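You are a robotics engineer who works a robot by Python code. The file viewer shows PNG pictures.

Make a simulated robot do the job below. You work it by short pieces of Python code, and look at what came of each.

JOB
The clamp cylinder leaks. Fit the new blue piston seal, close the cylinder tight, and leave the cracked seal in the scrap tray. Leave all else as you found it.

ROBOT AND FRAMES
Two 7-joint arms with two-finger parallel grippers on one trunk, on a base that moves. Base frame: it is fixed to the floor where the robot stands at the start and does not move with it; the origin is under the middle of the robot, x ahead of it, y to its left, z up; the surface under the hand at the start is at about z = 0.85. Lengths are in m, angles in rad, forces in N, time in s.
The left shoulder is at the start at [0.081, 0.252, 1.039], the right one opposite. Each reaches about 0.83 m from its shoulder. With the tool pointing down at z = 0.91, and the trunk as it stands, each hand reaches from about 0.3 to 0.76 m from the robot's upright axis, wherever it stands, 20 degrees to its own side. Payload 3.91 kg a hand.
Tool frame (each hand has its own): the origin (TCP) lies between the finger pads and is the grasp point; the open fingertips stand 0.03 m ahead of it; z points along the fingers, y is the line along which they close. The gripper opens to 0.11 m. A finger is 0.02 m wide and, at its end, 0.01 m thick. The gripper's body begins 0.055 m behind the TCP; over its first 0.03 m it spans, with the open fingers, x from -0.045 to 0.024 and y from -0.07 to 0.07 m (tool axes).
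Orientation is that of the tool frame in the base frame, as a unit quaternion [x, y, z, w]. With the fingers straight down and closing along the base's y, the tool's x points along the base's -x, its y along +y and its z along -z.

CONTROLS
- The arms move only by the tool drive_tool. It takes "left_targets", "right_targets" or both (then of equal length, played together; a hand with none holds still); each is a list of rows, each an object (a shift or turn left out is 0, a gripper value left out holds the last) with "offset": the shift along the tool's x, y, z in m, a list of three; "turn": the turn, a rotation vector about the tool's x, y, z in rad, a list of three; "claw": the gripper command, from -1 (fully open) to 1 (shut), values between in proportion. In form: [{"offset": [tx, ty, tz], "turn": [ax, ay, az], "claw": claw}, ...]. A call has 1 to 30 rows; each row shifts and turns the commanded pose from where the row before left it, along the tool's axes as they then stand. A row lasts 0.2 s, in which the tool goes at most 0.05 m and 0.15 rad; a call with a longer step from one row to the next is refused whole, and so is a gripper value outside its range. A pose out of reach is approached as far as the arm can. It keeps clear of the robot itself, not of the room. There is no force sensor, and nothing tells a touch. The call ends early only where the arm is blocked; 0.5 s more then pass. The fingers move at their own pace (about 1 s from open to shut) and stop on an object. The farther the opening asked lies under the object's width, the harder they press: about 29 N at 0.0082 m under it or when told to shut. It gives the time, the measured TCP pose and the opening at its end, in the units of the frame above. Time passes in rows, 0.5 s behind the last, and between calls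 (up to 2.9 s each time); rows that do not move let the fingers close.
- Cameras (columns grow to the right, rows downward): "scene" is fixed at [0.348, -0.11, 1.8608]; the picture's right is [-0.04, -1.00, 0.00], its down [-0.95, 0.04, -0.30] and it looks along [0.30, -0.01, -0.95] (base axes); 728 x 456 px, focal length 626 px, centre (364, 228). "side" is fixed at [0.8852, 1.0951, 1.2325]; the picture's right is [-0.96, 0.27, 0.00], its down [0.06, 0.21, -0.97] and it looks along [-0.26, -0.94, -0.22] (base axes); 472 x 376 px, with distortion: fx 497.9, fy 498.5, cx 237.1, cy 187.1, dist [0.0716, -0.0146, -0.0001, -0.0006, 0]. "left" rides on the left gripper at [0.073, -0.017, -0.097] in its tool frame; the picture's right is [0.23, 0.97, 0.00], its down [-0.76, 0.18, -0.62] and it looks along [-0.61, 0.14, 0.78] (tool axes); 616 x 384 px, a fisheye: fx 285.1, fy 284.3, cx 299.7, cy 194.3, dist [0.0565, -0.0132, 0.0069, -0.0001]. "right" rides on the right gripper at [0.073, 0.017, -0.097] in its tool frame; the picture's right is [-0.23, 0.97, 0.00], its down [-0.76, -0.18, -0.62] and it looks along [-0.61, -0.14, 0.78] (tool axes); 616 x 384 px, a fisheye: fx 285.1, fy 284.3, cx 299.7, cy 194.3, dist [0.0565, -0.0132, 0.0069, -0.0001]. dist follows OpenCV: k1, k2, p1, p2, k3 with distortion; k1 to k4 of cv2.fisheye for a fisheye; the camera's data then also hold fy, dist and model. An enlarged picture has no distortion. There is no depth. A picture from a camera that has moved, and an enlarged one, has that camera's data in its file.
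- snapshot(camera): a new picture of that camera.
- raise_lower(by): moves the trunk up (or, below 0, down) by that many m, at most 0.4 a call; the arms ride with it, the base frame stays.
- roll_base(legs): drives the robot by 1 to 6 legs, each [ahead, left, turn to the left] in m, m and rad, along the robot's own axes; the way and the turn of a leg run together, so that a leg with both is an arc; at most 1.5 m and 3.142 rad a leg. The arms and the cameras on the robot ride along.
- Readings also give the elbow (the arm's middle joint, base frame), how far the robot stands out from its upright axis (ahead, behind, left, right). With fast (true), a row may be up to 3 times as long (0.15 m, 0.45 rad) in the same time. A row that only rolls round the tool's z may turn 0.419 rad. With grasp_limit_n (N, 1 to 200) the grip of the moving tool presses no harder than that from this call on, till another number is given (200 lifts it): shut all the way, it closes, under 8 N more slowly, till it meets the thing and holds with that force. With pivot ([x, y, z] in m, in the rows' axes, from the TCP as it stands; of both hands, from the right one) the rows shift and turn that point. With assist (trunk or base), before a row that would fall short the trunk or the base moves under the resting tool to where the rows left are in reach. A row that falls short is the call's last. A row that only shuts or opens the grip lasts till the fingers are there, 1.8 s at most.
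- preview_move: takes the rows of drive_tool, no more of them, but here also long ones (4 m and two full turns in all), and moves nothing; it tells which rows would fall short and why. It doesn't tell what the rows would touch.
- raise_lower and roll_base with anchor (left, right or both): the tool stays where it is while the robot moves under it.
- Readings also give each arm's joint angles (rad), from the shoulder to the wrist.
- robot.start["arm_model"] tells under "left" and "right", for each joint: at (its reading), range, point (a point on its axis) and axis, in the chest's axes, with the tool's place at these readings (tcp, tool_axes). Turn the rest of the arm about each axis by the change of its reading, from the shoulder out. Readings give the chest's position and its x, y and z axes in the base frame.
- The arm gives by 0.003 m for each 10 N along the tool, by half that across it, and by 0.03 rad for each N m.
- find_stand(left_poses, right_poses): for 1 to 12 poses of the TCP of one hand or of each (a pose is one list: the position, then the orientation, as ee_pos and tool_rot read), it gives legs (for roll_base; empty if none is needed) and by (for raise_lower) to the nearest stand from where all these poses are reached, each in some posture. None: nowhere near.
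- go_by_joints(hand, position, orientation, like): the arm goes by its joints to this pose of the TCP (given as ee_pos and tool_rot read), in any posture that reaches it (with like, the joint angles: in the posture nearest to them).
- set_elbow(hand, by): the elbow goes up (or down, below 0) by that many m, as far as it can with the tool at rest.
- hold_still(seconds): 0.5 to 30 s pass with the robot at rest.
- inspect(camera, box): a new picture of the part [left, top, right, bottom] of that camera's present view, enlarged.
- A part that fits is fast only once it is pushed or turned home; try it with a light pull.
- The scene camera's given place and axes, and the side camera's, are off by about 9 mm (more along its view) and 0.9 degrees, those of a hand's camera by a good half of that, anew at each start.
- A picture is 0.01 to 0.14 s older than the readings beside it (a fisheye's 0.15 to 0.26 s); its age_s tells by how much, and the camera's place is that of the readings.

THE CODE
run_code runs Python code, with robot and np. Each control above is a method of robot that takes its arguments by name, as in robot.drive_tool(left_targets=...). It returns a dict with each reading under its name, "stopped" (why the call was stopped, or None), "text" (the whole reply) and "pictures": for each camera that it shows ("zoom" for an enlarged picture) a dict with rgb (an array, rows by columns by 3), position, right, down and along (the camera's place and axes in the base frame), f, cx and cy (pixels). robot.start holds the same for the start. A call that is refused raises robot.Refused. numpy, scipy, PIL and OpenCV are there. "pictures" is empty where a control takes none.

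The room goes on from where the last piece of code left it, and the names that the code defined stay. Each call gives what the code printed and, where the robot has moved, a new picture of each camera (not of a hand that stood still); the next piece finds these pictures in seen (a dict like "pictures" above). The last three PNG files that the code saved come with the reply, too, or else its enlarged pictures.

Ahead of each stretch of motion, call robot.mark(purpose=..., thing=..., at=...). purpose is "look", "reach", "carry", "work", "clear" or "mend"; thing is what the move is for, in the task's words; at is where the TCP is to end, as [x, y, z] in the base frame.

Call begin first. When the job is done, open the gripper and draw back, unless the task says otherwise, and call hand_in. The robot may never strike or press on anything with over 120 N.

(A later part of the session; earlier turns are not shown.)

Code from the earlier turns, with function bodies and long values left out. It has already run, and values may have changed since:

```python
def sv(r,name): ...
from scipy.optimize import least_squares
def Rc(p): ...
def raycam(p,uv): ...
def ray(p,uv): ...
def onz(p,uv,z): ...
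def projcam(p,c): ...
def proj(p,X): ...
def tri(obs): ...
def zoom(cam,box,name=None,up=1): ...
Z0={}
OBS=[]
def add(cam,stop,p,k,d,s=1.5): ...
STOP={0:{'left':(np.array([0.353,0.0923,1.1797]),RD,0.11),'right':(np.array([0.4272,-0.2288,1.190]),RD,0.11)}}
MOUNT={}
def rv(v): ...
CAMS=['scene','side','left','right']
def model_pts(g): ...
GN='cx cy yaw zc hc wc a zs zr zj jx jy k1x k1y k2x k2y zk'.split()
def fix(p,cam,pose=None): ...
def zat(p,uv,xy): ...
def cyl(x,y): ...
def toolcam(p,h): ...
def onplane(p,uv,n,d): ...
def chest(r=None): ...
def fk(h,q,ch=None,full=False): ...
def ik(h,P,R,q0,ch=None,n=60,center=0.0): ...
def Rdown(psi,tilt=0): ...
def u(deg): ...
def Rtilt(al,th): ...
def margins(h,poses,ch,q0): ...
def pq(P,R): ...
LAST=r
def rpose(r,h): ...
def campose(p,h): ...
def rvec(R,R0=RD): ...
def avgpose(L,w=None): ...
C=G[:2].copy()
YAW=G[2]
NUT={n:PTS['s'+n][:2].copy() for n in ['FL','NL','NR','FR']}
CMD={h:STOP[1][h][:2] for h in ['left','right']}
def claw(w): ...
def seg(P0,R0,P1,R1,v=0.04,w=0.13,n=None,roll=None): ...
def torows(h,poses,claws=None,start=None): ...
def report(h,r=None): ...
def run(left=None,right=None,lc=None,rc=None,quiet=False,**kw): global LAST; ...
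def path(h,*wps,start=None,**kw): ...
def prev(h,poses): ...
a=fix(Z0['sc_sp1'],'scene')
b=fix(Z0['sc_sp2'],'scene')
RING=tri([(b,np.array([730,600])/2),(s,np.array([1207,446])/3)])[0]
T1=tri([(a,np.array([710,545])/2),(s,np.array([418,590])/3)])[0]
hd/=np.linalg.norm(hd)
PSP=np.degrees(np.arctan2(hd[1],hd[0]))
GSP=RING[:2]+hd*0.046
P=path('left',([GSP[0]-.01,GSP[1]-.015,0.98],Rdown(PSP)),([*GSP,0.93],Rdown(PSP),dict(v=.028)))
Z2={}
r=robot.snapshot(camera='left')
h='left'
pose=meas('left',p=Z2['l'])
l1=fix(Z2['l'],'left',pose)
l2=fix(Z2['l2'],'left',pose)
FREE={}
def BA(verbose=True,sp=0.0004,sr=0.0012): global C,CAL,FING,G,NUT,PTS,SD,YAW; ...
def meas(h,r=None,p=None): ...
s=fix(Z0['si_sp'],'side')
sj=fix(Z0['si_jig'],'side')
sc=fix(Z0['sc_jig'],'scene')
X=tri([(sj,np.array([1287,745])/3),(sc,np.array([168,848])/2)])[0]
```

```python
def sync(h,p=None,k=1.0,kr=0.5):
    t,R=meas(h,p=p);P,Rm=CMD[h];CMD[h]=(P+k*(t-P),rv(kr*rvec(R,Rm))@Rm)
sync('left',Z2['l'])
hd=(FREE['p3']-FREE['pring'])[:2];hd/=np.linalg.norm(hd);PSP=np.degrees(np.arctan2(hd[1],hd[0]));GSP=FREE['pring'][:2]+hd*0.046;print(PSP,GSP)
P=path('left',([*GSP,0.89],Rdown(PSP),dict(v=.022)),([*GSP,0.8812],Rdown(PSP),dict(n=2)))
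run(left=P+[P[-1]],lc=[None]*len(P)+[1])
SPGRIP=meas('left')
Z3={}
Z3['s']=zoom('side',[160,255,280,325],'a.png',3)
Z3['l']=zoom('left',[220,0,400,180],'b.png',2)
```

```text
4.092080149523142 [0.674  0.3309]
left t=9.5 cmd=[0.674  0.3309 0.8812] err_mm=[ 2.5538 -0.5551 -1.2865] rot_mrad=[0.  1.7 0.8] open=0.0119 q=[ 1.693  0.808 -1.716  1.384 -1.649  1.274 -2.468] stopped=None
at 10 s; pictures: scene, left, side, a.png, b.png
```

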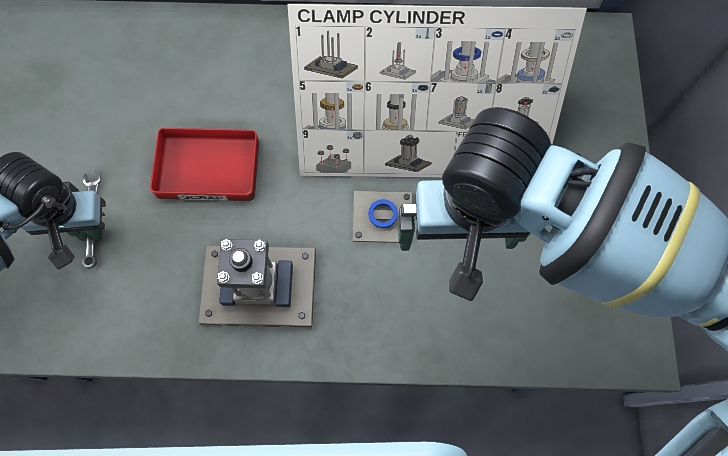

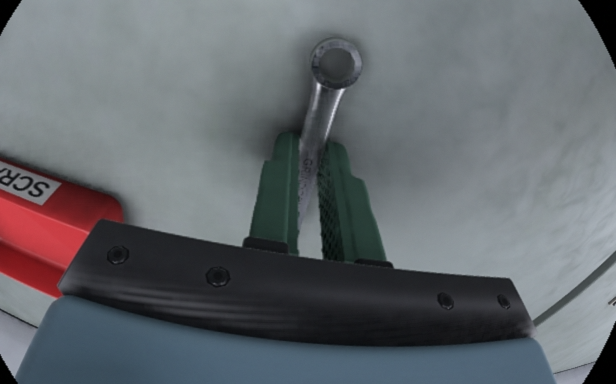

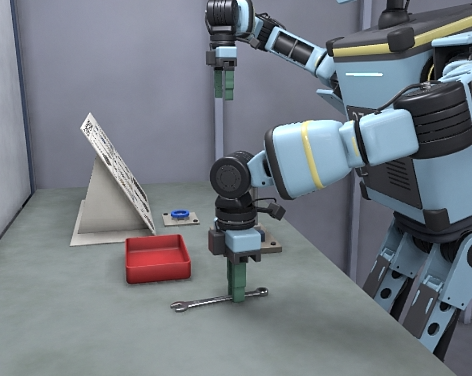

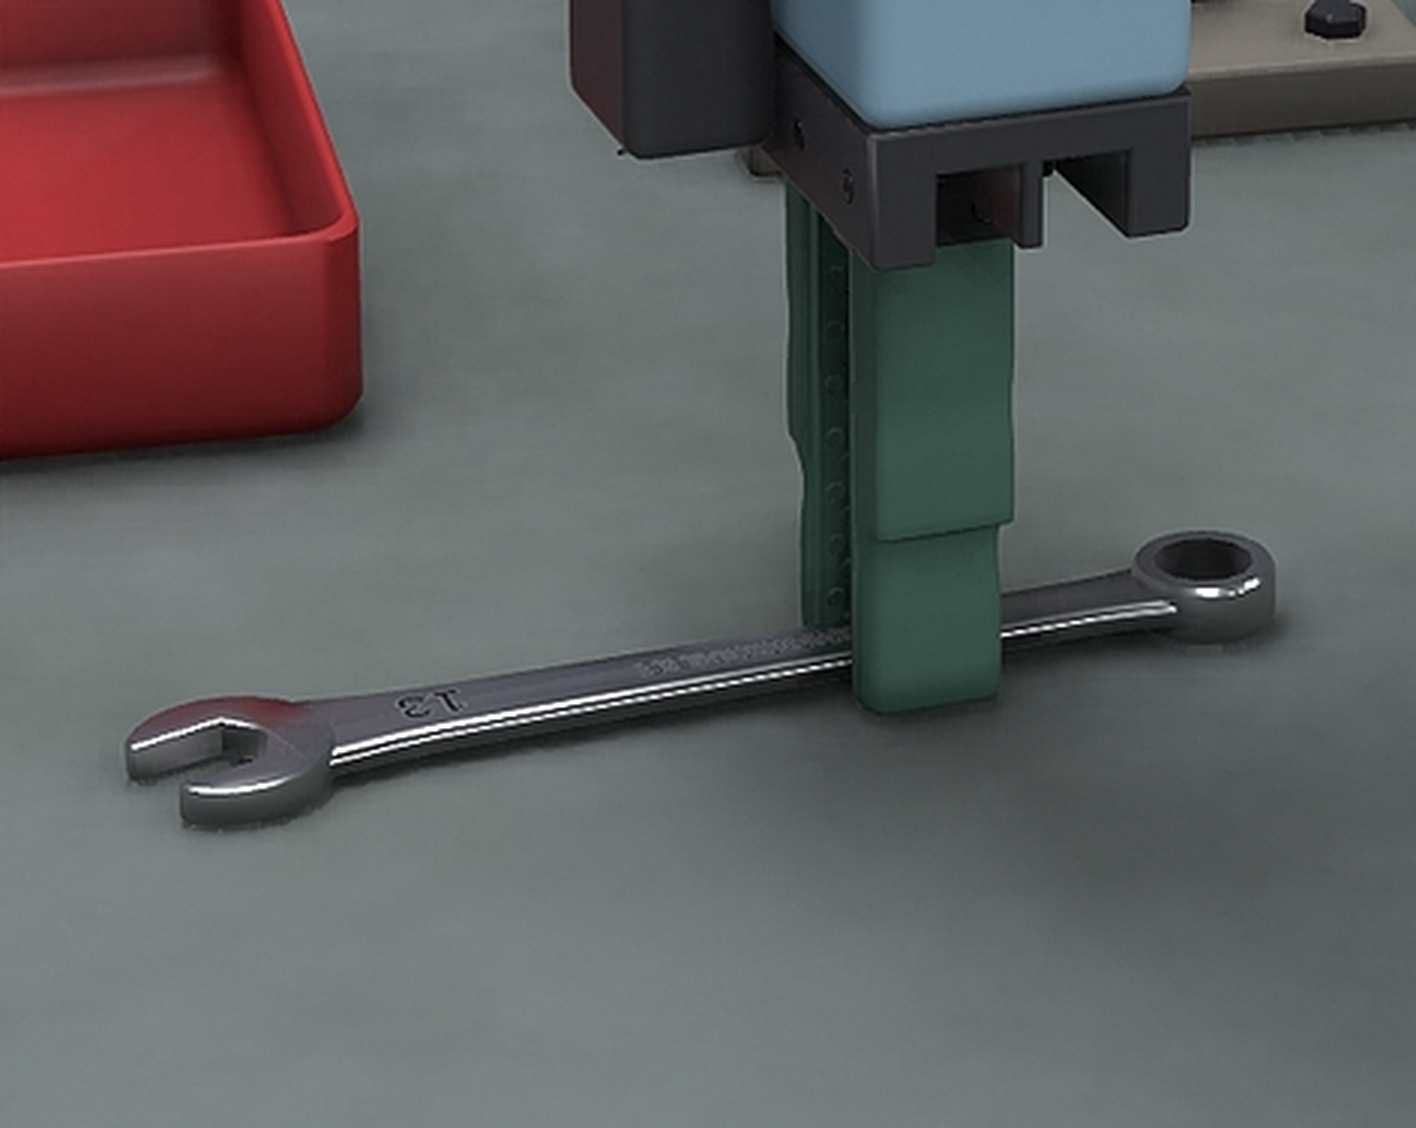

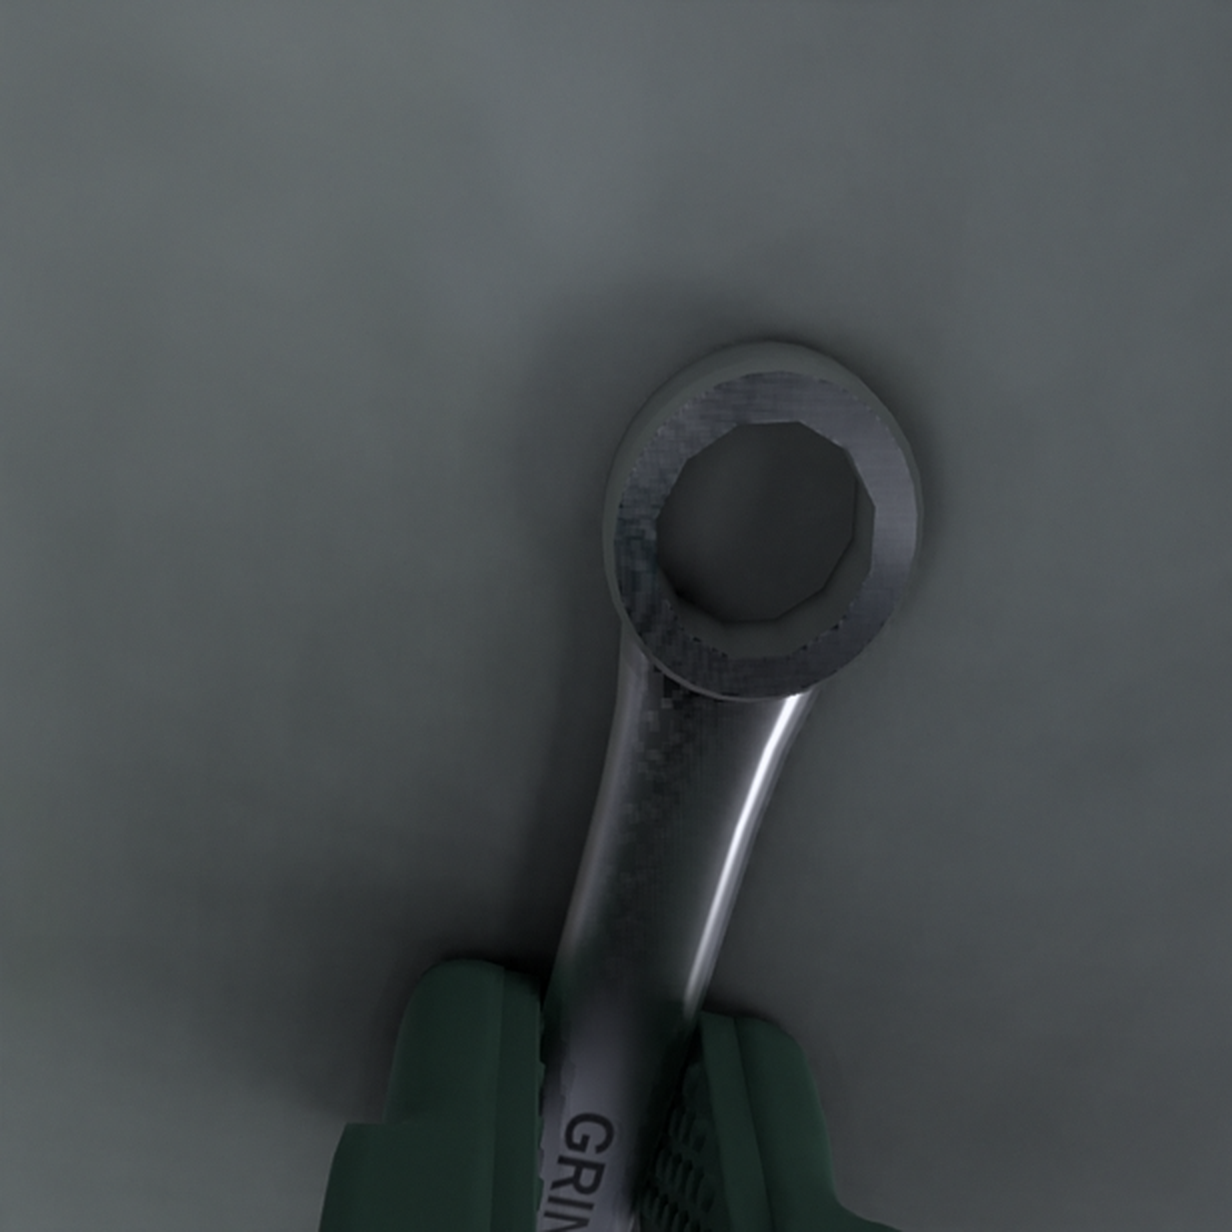

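```python
h='left'
for t,R in [rpose(LAST,h),campose(Z3['l'],h),fk(h,LAST[h+'_joint angles'])]: print(h,t,rvec(R,CMD[h][1])*1000)
print(LAST['chest position'],LAST['chest axes'])
pose=meas('left',p=Z3['l']);l=fix(Z3['l'],'left',pose)
print('ring',onz(l,np.array([766,539])/2,FREE['pring'][2]),FREE['pring'],'G',onz(l,np.array([588,1133])/2,FREE['pG'][2]),FREE['pG'])
s3=fix(Z3['s'],'side');print('ring side',proj(s3,FREE['pring'])*3,proj(s3,FREE['prR'])*3)
for Z,(t,R),op in [(Z2,STOP[2]['left'][:2],.0327),(Z3,pose,.0119)]:
    s=fix(Z['s'],'side')
    print(proj(s,[t+R@[-.0097,op/2+.0008,.022],t+R@[.0097,op/2+.0085,.022],t+R@[0,op/2+.0085,.03]])*3)
```

```text
left [0.6763 0.3302 0.8802] [-0.0714  1.9994  0.6206]
left [0.677  0.3307 0.8819] [ 0.1278 -1.465   1.3737]
left [0.6778 0.3313 0.8785] [0.588  0.1764 1.6156]
[0.1522, 0.0009, 1.2174] [[0.953, -0.0031, -0.3028], [0.0033, 1.0, 0.0], [0.3028, -0.001, 0.9531]]
ring [0.6283 0.3268 0.8593] [0.6281 0.3277 0.8593] G [0.6778 0.3305 0.8565] [0.6771 0.3311 0.8565]
ring side [[1205.9593  564.032 ]] [[223.7665 728.6864]]
[[ 913.5127  436.1751]
 [1060.8102  437.9314]
 [ 996.5451  500.0179]]
[[848.8586 642.2815]
 [992.7155 644.3061]
 [929.8055 705.4048]]
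at 10 s; pictures: none, as the robot has not moved
```

```python
t0,R0=meas('left',p=Z3['l']);SPGRIP=(t0.copy(),R0.copy())
SLOT=15.0
seat=np.r_[FREE['pV'][:2]+0.0078*u(PSP+SLOT),0.8505]
JAW=Rdown(PSP).T@(seat-t0);print(JAW)
JPTS={k:Rdown(PSP).T@(FREE[k]-t0) for k in ['prR','prL','pV','p3','pring']}
ZJ=G[3]+0.0033
def sp_pose(n,psi,back=0,dz=0,side=0):
    R=Rdown(psi);X=np.r_[NUT[n]-back*u(psi+SLOT)+side*u(psi+SLOT+90),ZJ+dz];return X-R@JAW,R
CMD['left']=(CMD['left'][0]+[0.002,-0.0007,0],CMD['left'][1])
psi0=np.degrees(YAW)-SLOT
tgt=sp_pose('NL',psi0,0.023)
robot.mark(purpose='carry',thing='spanner to the near-left nut',at=[float(x) for x in tgt[0]])
P=path('left',(CMD['left'][0]+[-.005,-.005,.035],Rdown(PSP),dict(n=2)),([0.56,0.25,1.02],Rdown(-5)),(tgt[0]+[-.005,.05,.012],Rdown(psi0)),(*tgt,dict(n=3)))
prev('left',P)
run(left=P)
def look(cam,X,half,name=None,up=2,pose=None):
    """zoom on the point X, half = half width in m"""
    p=fix(robot.snapshot(camera=cam)['pictures'][cam],cam);uv=proj(p,X)[0];d=np.linalg.norm(np.array(X)-p['position'])
    H,W=p['rgb'].shape[:2];hp=half/d*p['f'];hv=hp*(1 if cam in('left','right') else H/W)
    box=[max(0,uv[0]-hp),max(0,uv[1]-hv),min(W,uv[0]+hp),min(H,uv[1]+hv)]
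    z=zoom(cam,box,name,up);return z
Z4={};X=np.r_[NUT['NL']-[.01,0],1.012]
Z4['sc']=look('scene',X,.06,'a.png');Z4['si']=look('side',X,.06,'b.png',3);Z4['r']=look('right',X,.05,'c.png')
```

```text
[-0.1023  0.0031  0.0303]
left preview: every row is in reach
left t=13.0 cmd=[0.438  0.1008 1.0396] err_mm=[ 0.7653 -1.1932  0.8172] rot_mrad=[ 3.9 -0.4  1.8] open=0.0119 q=[ 1.977  0.578 -1.614  2.334 -1.499  1.524 -1.693] stopped=None
at 13 s; pictures: scene, left, side, a.png, b.png, c.png
```

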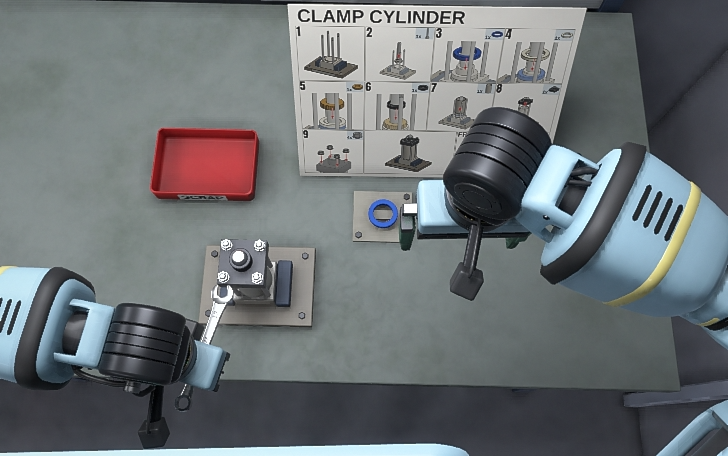

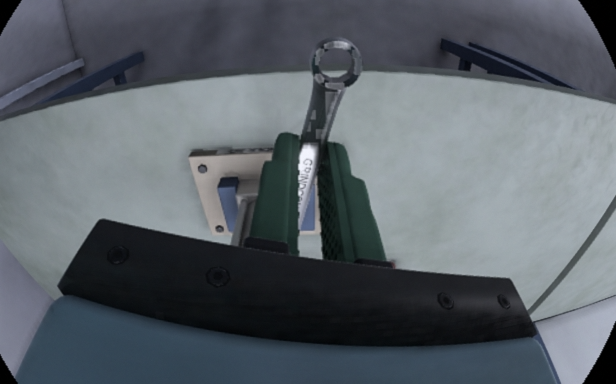

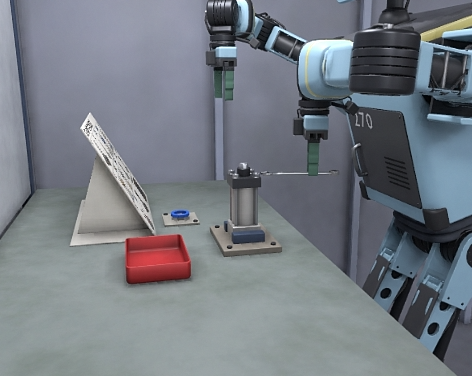

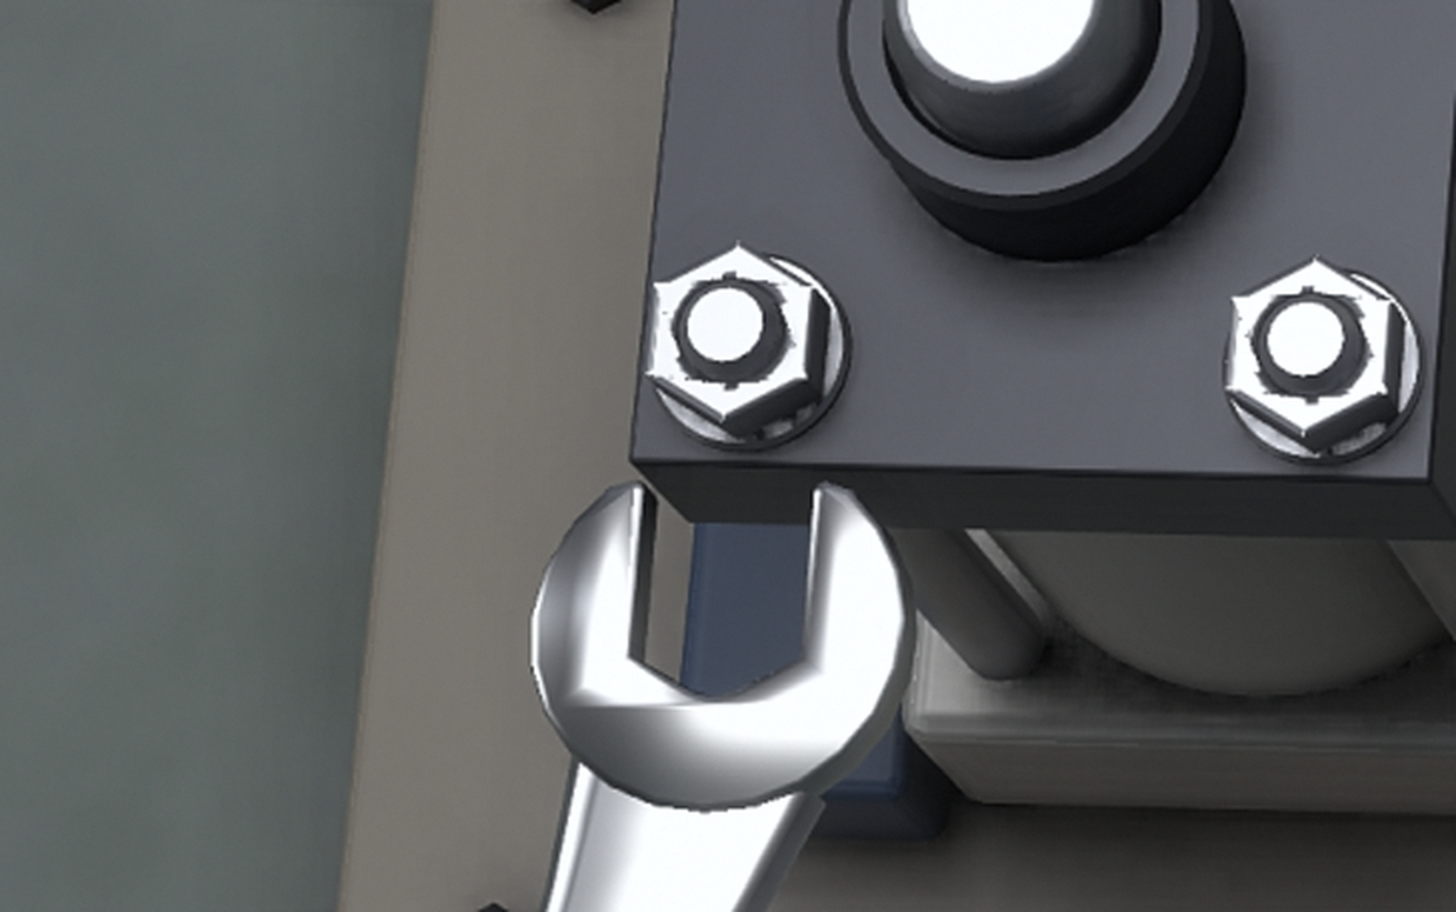

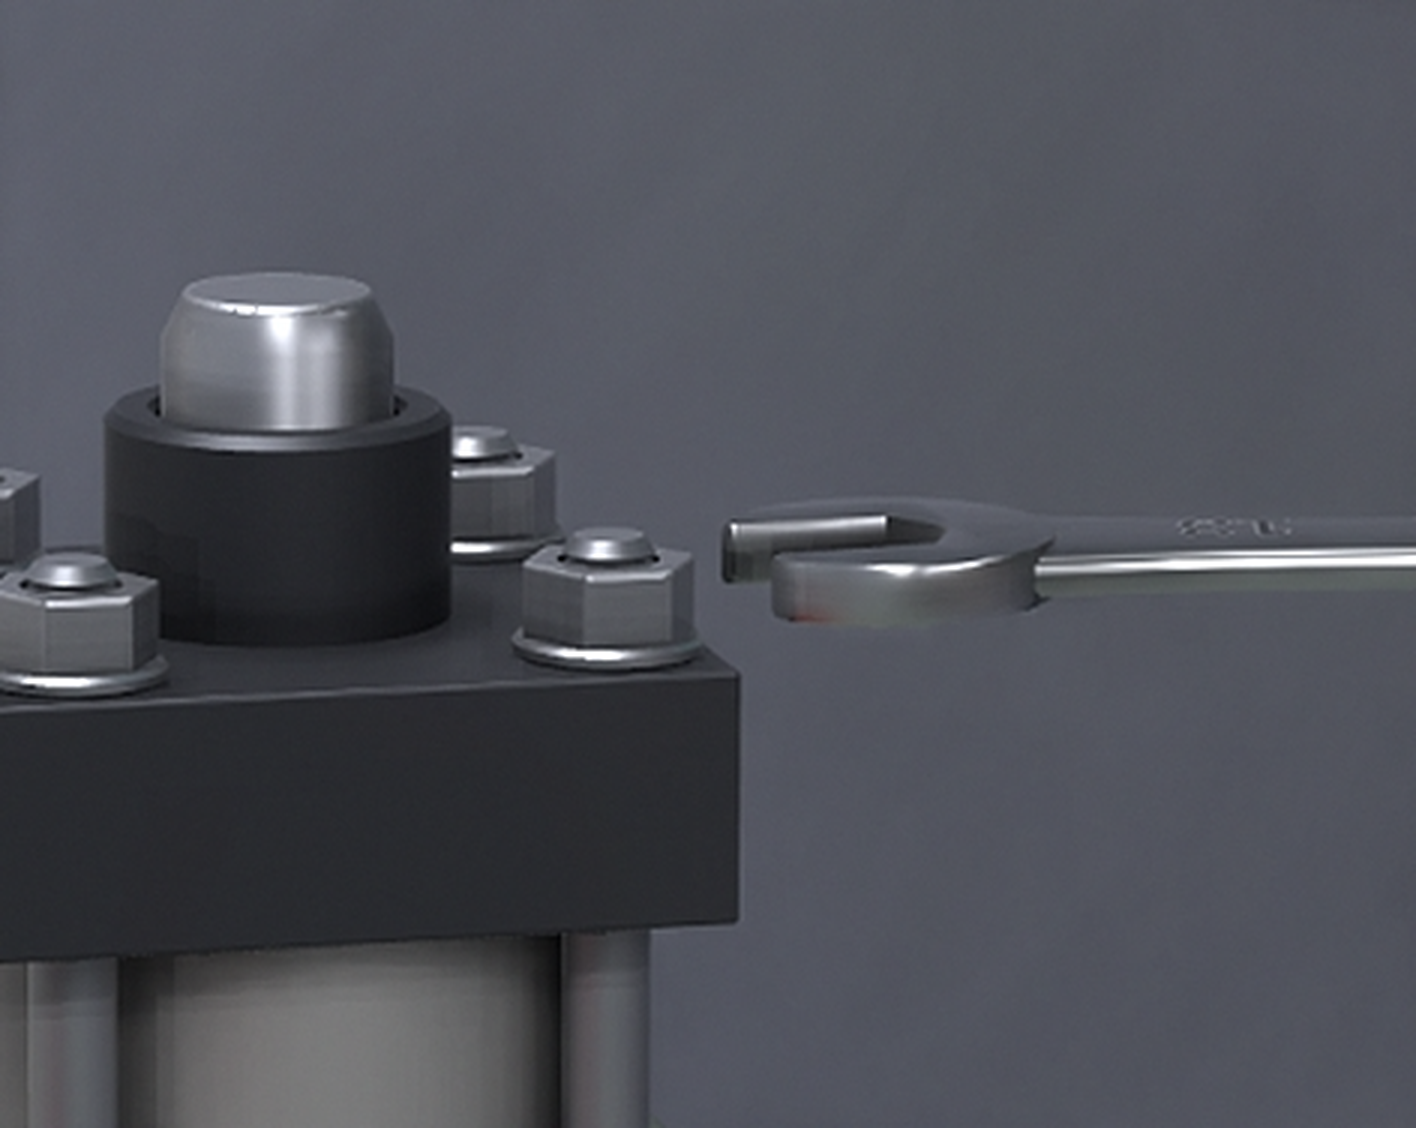

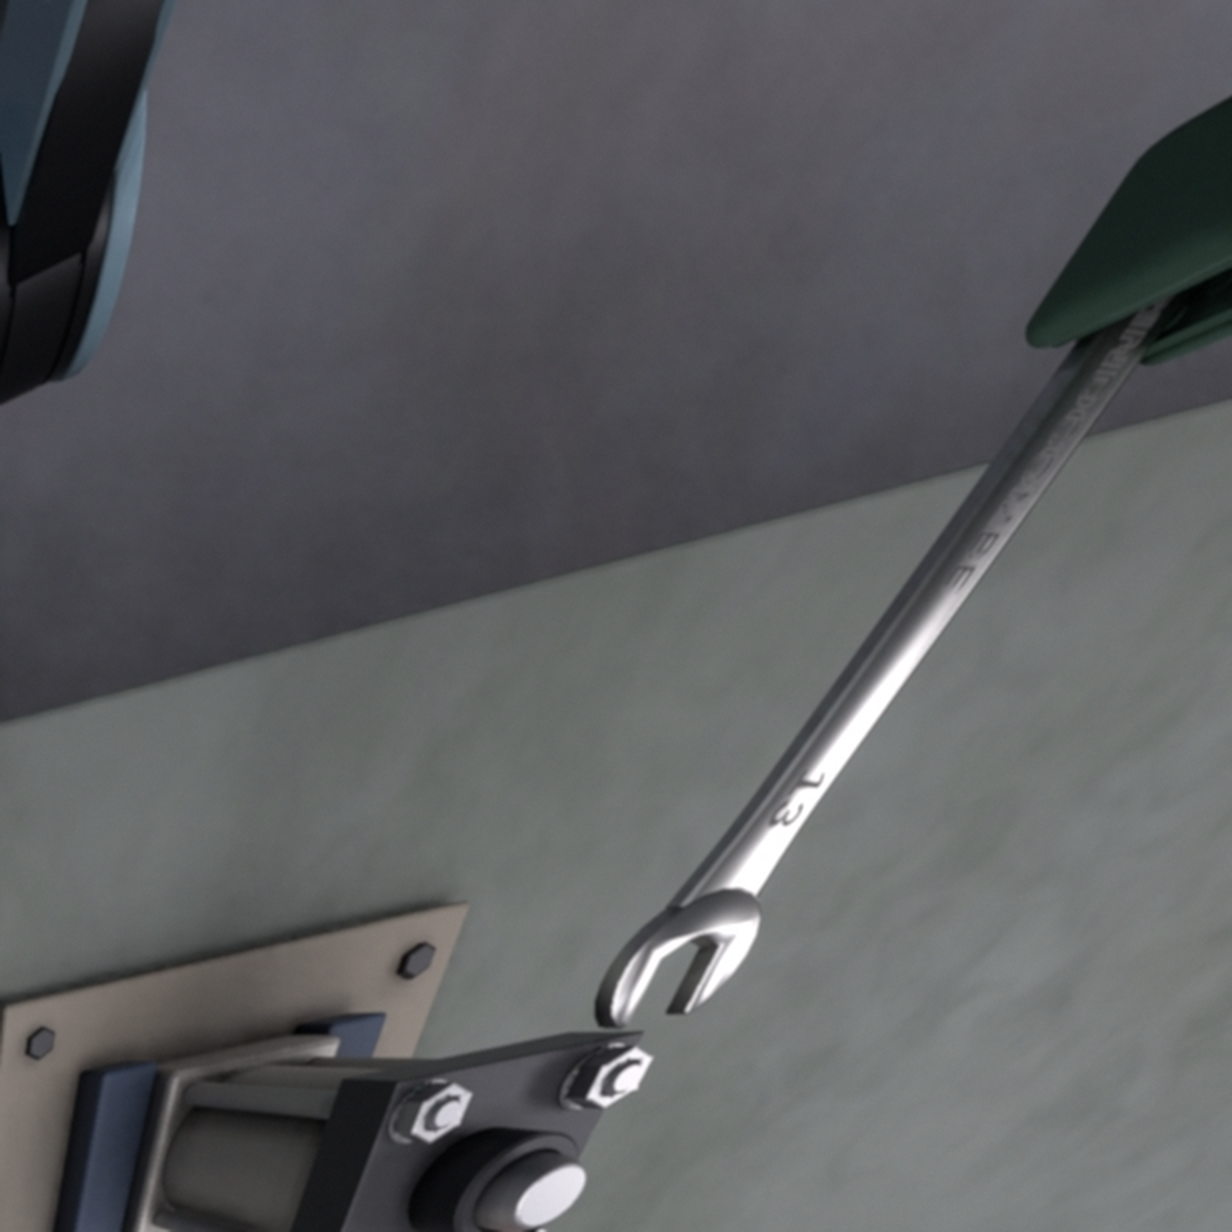

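```python
sc=fix(Z4['sc'],'scene');si=fix(Z4['si'],'side')
for n,a_,b_ in [('tipR',(817,487),(730,523)),('rootR',(806,663),(888,517)),('tipL',(641,486),(778,563)),('stud',(724,324),(610,534)),('nutv',(725,418),(692,556))]:
    print(n,tri([(sc,np.array(a_)/2),(si,np.array(b_)/3)]))
print(PTS['sNL'])
zt=1.0156
Q={n:onz(sc,np.array(uv)/2,zt) for n,uv in dict(tipR=(817,487),rootR=(806,663),tipL=(641,486),rootL=(629,658),V=(713,702)).items()};print(Q)
d=(Q['tipR']-Q['rootR']+Q['tipL']-Q['rootL']);print(np.degrees(np.arctan2(d[1],d[0])),np.linalg.norm(Q['rootR']-Q['rootL']))
print('jaw bottom',zat(si,np.array([728,582])/3,Q['tipR'][:2]),zat(si,np.array([780,620])/3,Q['tipL'][:2]))
print('hex bottom',zat(si,np.array([692,622])/3,NUT['NL']+[-.0075,0]),'flange',zat(si,np.array([702,640])/3,NUT['NL']+[-.0083,0]))
t,R=meas('left');print('pred seat',t+R@JAW,'pred rootR',t+R@JPTS['prR'])
```

```text
tipR (array([0.5462, 0.0639, 1.0152]), [np.float64(1.3548397698833937e-05), np.float64(1.3548397698638395e-05)])
rootR (array([0.532 , 0.0642, 1.015 ]), [np.float64(3.7063726315613475e-05), np.float64(3.7063726315561427e-05)])
tipL (array([0.5466, 0.0781, 1.0146]), [np.float64(0.00010572344507272588), np.float64(0.0001057234450727423)])
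stud (array([0.5593, 0.0716, 1.0165]), [np.float64(2.702000691964311e-05), np.float64(2.702000691983135e-05)])
nutv (array([0.5521, 0.0717, 1.0142]), [np.float64(7.615898795922491e-05), np.float64(7.615898795936112e-05)])
[0.5594 0.0716 1.0163]
{'tipR': array([0.5461, 0.0638, 1.0156]), 'rootR': array([0.5318, 0.064 , 1.0156]), 'tipL': array([0.5465, 0.0778, 1.0156]), 'rootL': array([0.5326, 0.0781, 1.0156]), 'V': array([0.5289, 0.0712, 1.0156])}
-1.0493931837055825 0.014040940428841188
jaw bottom (np.float64(1.010057512869674), np.float64(0.00015948596869839524)) (np.float64(1.0095886562242273), np.float64(-0.00027133463334908675))
hex bottom (np.float64(1.0084720756864445), np.float64(7.613923964985341e-05)) flange (np.float64(1.006869315241649), np.float64(-2.1244398047967575e-05))
pred seat [0.5372 0.0717 1.01  ] pred rootR [0.5324 0.0652 1.0144]
at 13 s; pictures: none, as the robot has not moved
```

```python
JAW=JAW+Rdown(psi0).T@np.array([-0.0008,-0.0004,0])
CMD['left']=(np.array([0.5364,0.0710,1.0098])-CMD['left'][1]@JAW,CMD['left'][1])
def arc(n,p0,p1,step=5,back=0.0003,dz=0):
    k=max(1,int(np.ceil(abs(p1-p0)/step)));return [sp_pose(n,p0+(p1-p0)*i/k,back,dz) for i in range(1,k+1)]
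robot.mark(purpose='work',thing='near-left nut, loosen with the spanner',at=[float(x) for x in sp_pose('NL',57)[0]])
P=[sp_pose('NL',psi0,b) for b in (0.017,0.011,0.005,0.0003)]
run(left=P)
def jawlook(n,a='a.png',b='b.png'):
    X=np.r_[NUT[n],1.012];return fix(look('scene',X,.06,a),'scene'),fix(look('side',X,.06,b,2),'side')
sc,si=jawlook('NL')
```

```text
left t=14.2 cmd=[0.4615 0.1001 1.0396] err_mm=[-1.7715  0.3224 -1.1113] rot_mrad=[ 1.9  0.1 -0.3] open=0.0119 q=[ 1.967  0.581 -1.614  2.262 -1.504  1.529 -1.77 ] stopped=None
at 14 s; pictures: scene, left, side, a.png, b.png
```

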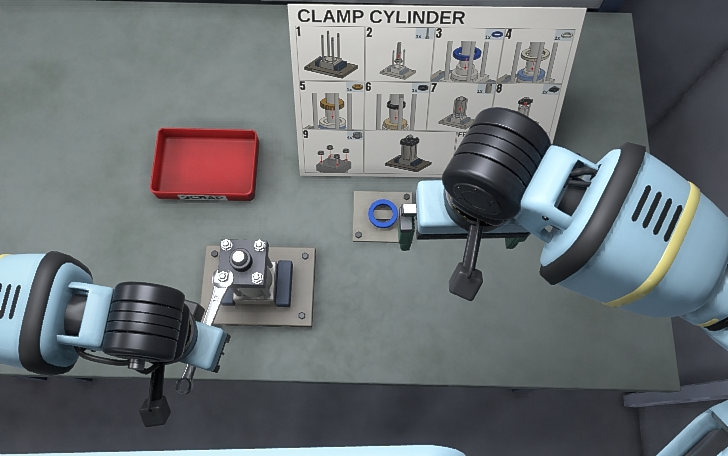

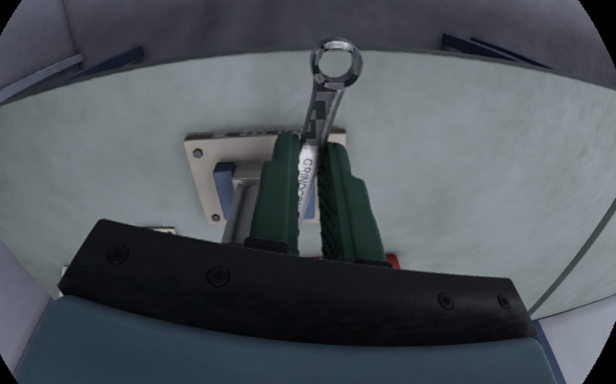

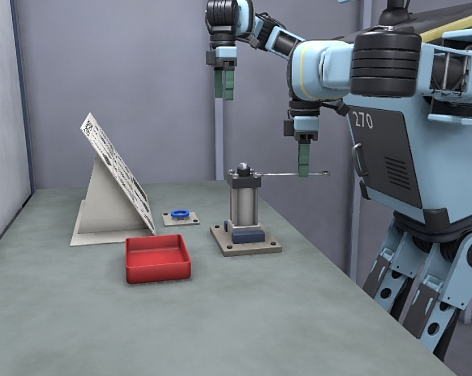

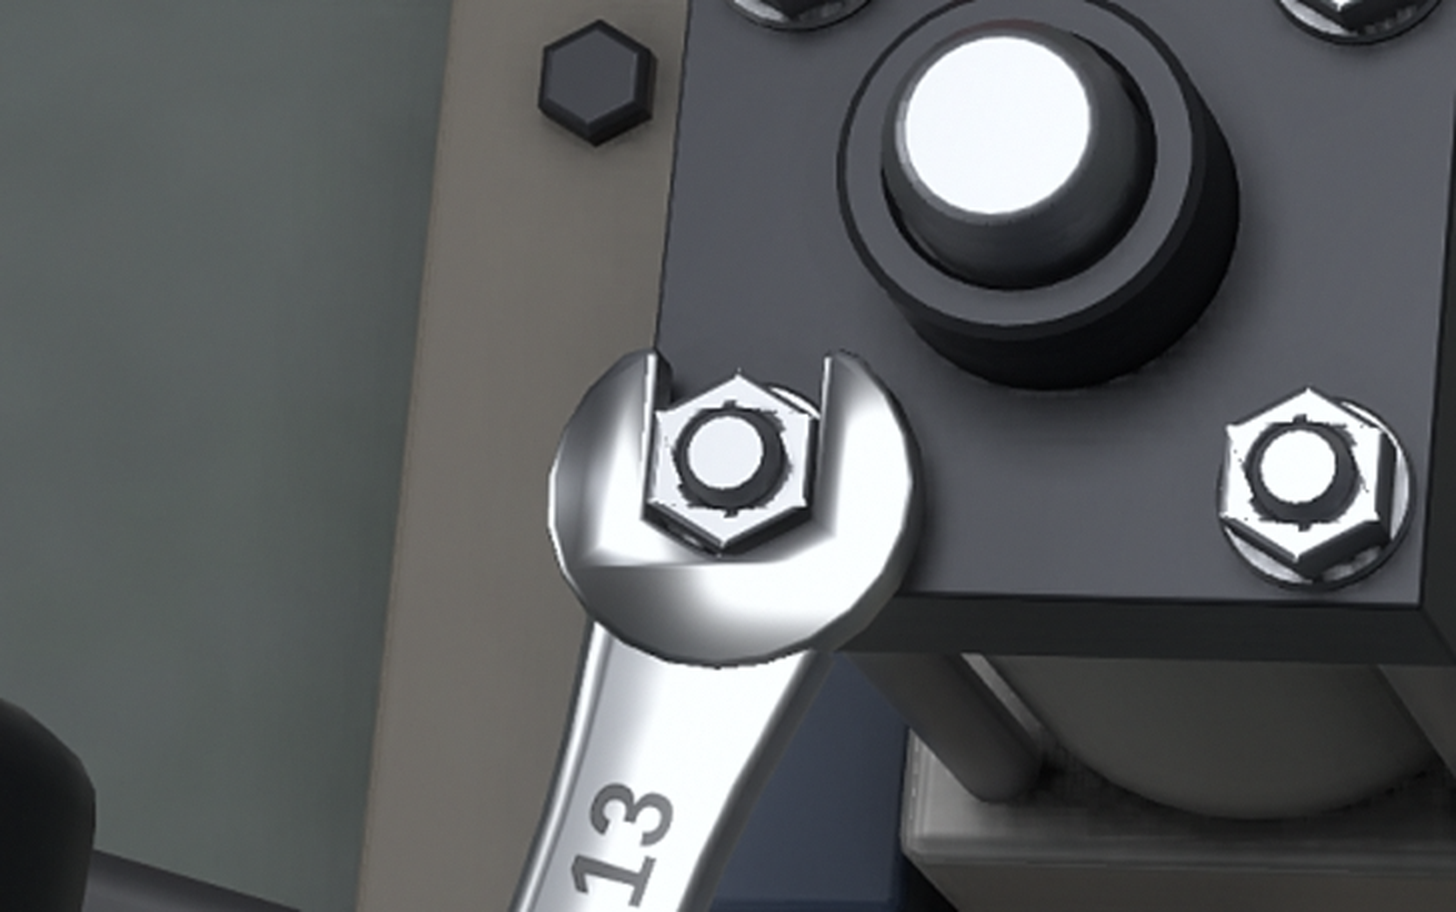

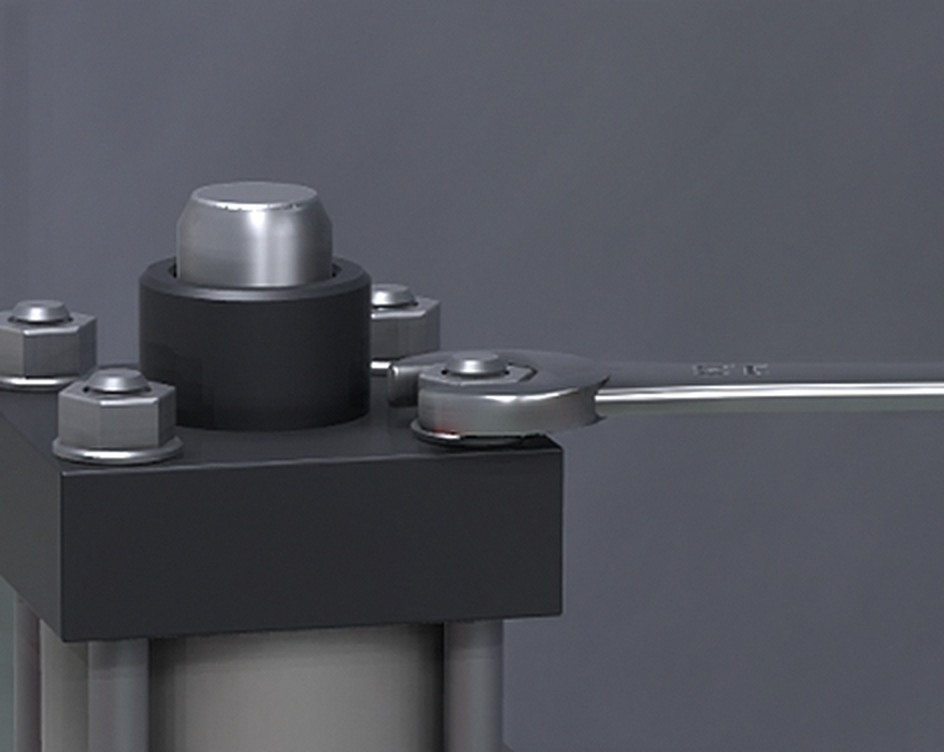

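```python
def defl(n):
    t,R=meas('left');P,Rm=CMD['left'];e=Rm.T@(t-P)
    print('tool-frame give mm',e*1000,'yaw give deg',np.degrees(rvec(R,Rm)[2]),'lever angle',np.degrees(np.arctan2(*(NUT[n]-t[:2])[::-1])-np.arctan2(*(NUT[n]-P[:2])[::-1])))
run(left=arc('NL',psi0,psi0+18,3));defl('NL')
sc,si=jawlook('NL')
```

```text
left t=15.9 cmd=[0.4574 0.0685 1.0396] err_mm=[ 0.6557  0.0946 -1.2226] rot_mrad=[-3.8  2.1  0.6] open=0.0119 q=[ 1.963  0.478 -1.607  2.217 -1.503  1.524 -1.398] stopped=None
tool-frame give mm [-0.6562  0.0912  1.2226] yaw give deg 0.032923046054316556 lever angle -0.042213596069498385
at 16 s; pictures: scene, left, side, a.png, b.png
```

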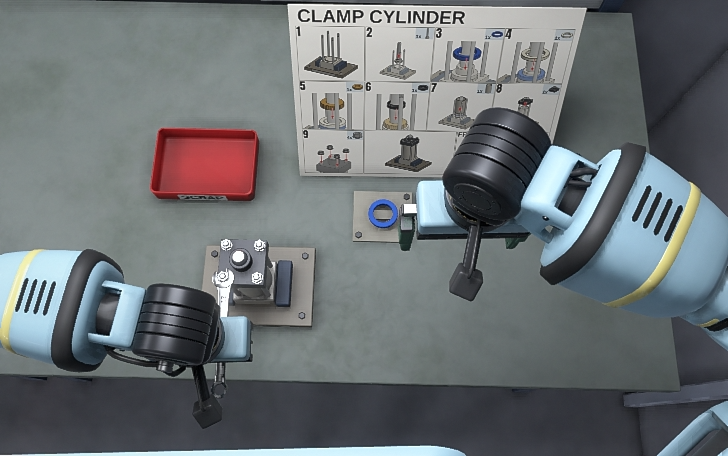

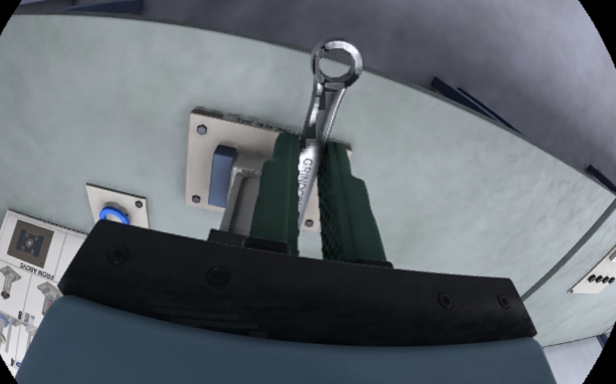

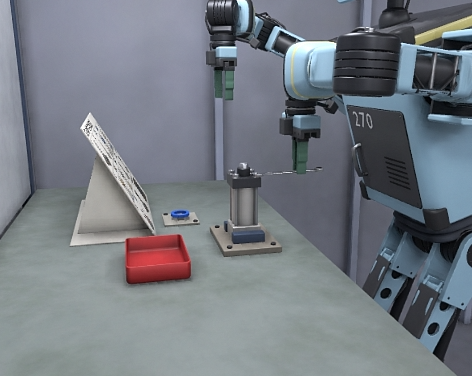

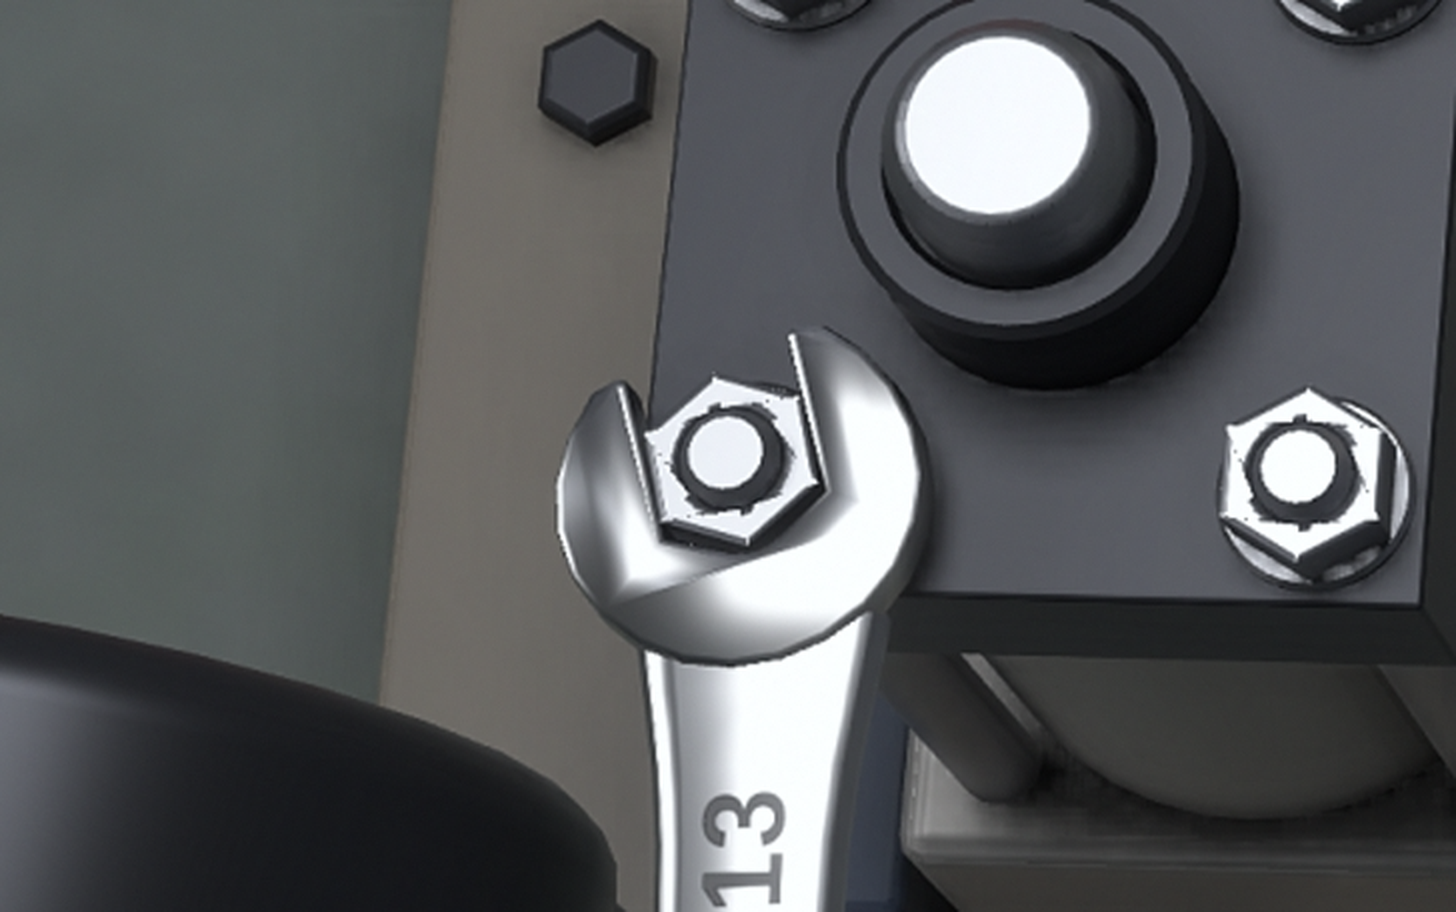

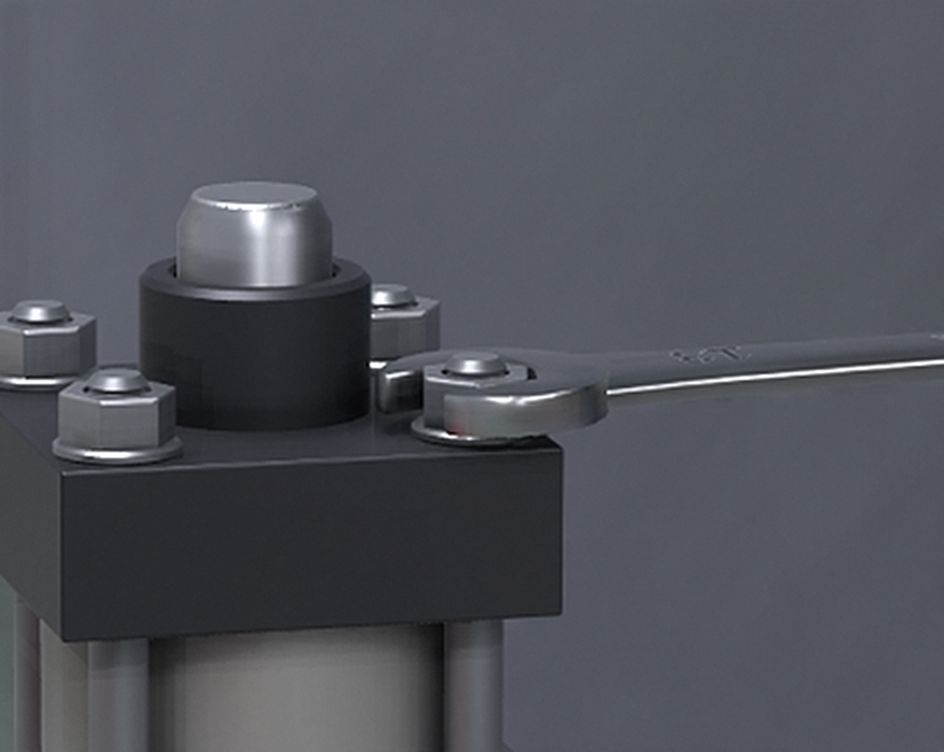

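```python
psi1=psi0+60
P=arc('NL',psi0+18,psi1+2,6,dz=0.0006)
run(left=P);defl('NL')
Za=look('scene',np.r_[NUT['NL'],1.012],.06,'c.png',1)
robot.mark(purpose='carry',thing='spanner to the near-right nut',at=[float(x) for x in sp_pose('NR',psi1,0.023)[0]])
P=[sp_pose('NL',psi1,0.007,0.001),sp_pose('NL',psi1,0.015,0.004),sp_pose('NL',psi1,0.023,0.011)]
P+=path('left',sp_pose('NR',psi1,0.025,0.011),sp_pose('NR',psi1,0.023,0.0008),start=P[-1],v=.025)
run(left=P)
X=np.r_[NUT['NR'],1.012];sc,si=jawlook('NR');Zr=look('right',X,.04,'c.png',1)
```

```text
left t=18.0 cmd=[ 0.4882 -0.0015  1.0402] err_mm=[-0.1512  0.5202  0.1177] rot_mrad=[-7.6  3.4 -1.6] open=0.0119 q=[ 1.995  0.264 -1.63   1.969 -1.475  1.494 -0.668] stopped=None
tool-frame give mm [-0.2551  0.478  -0.1177] yaw give deg -0.08881831268545429 lever angle -0.26544952441176106
left t=19.6 cmd=[ 0.4712 -0.0645  1.0404] err_mm=[-0.7835  0.0947 -2.1233] rot_mrad=[ 2.1 -1.4 -1.5] open=0.0119 q=[ 1.991  0.061 -1.62   1.84  -1.477  1.501 -0.628] stopped=None
at 20 s; pictures: scene, left, side, a.png, b.png, c.png
```

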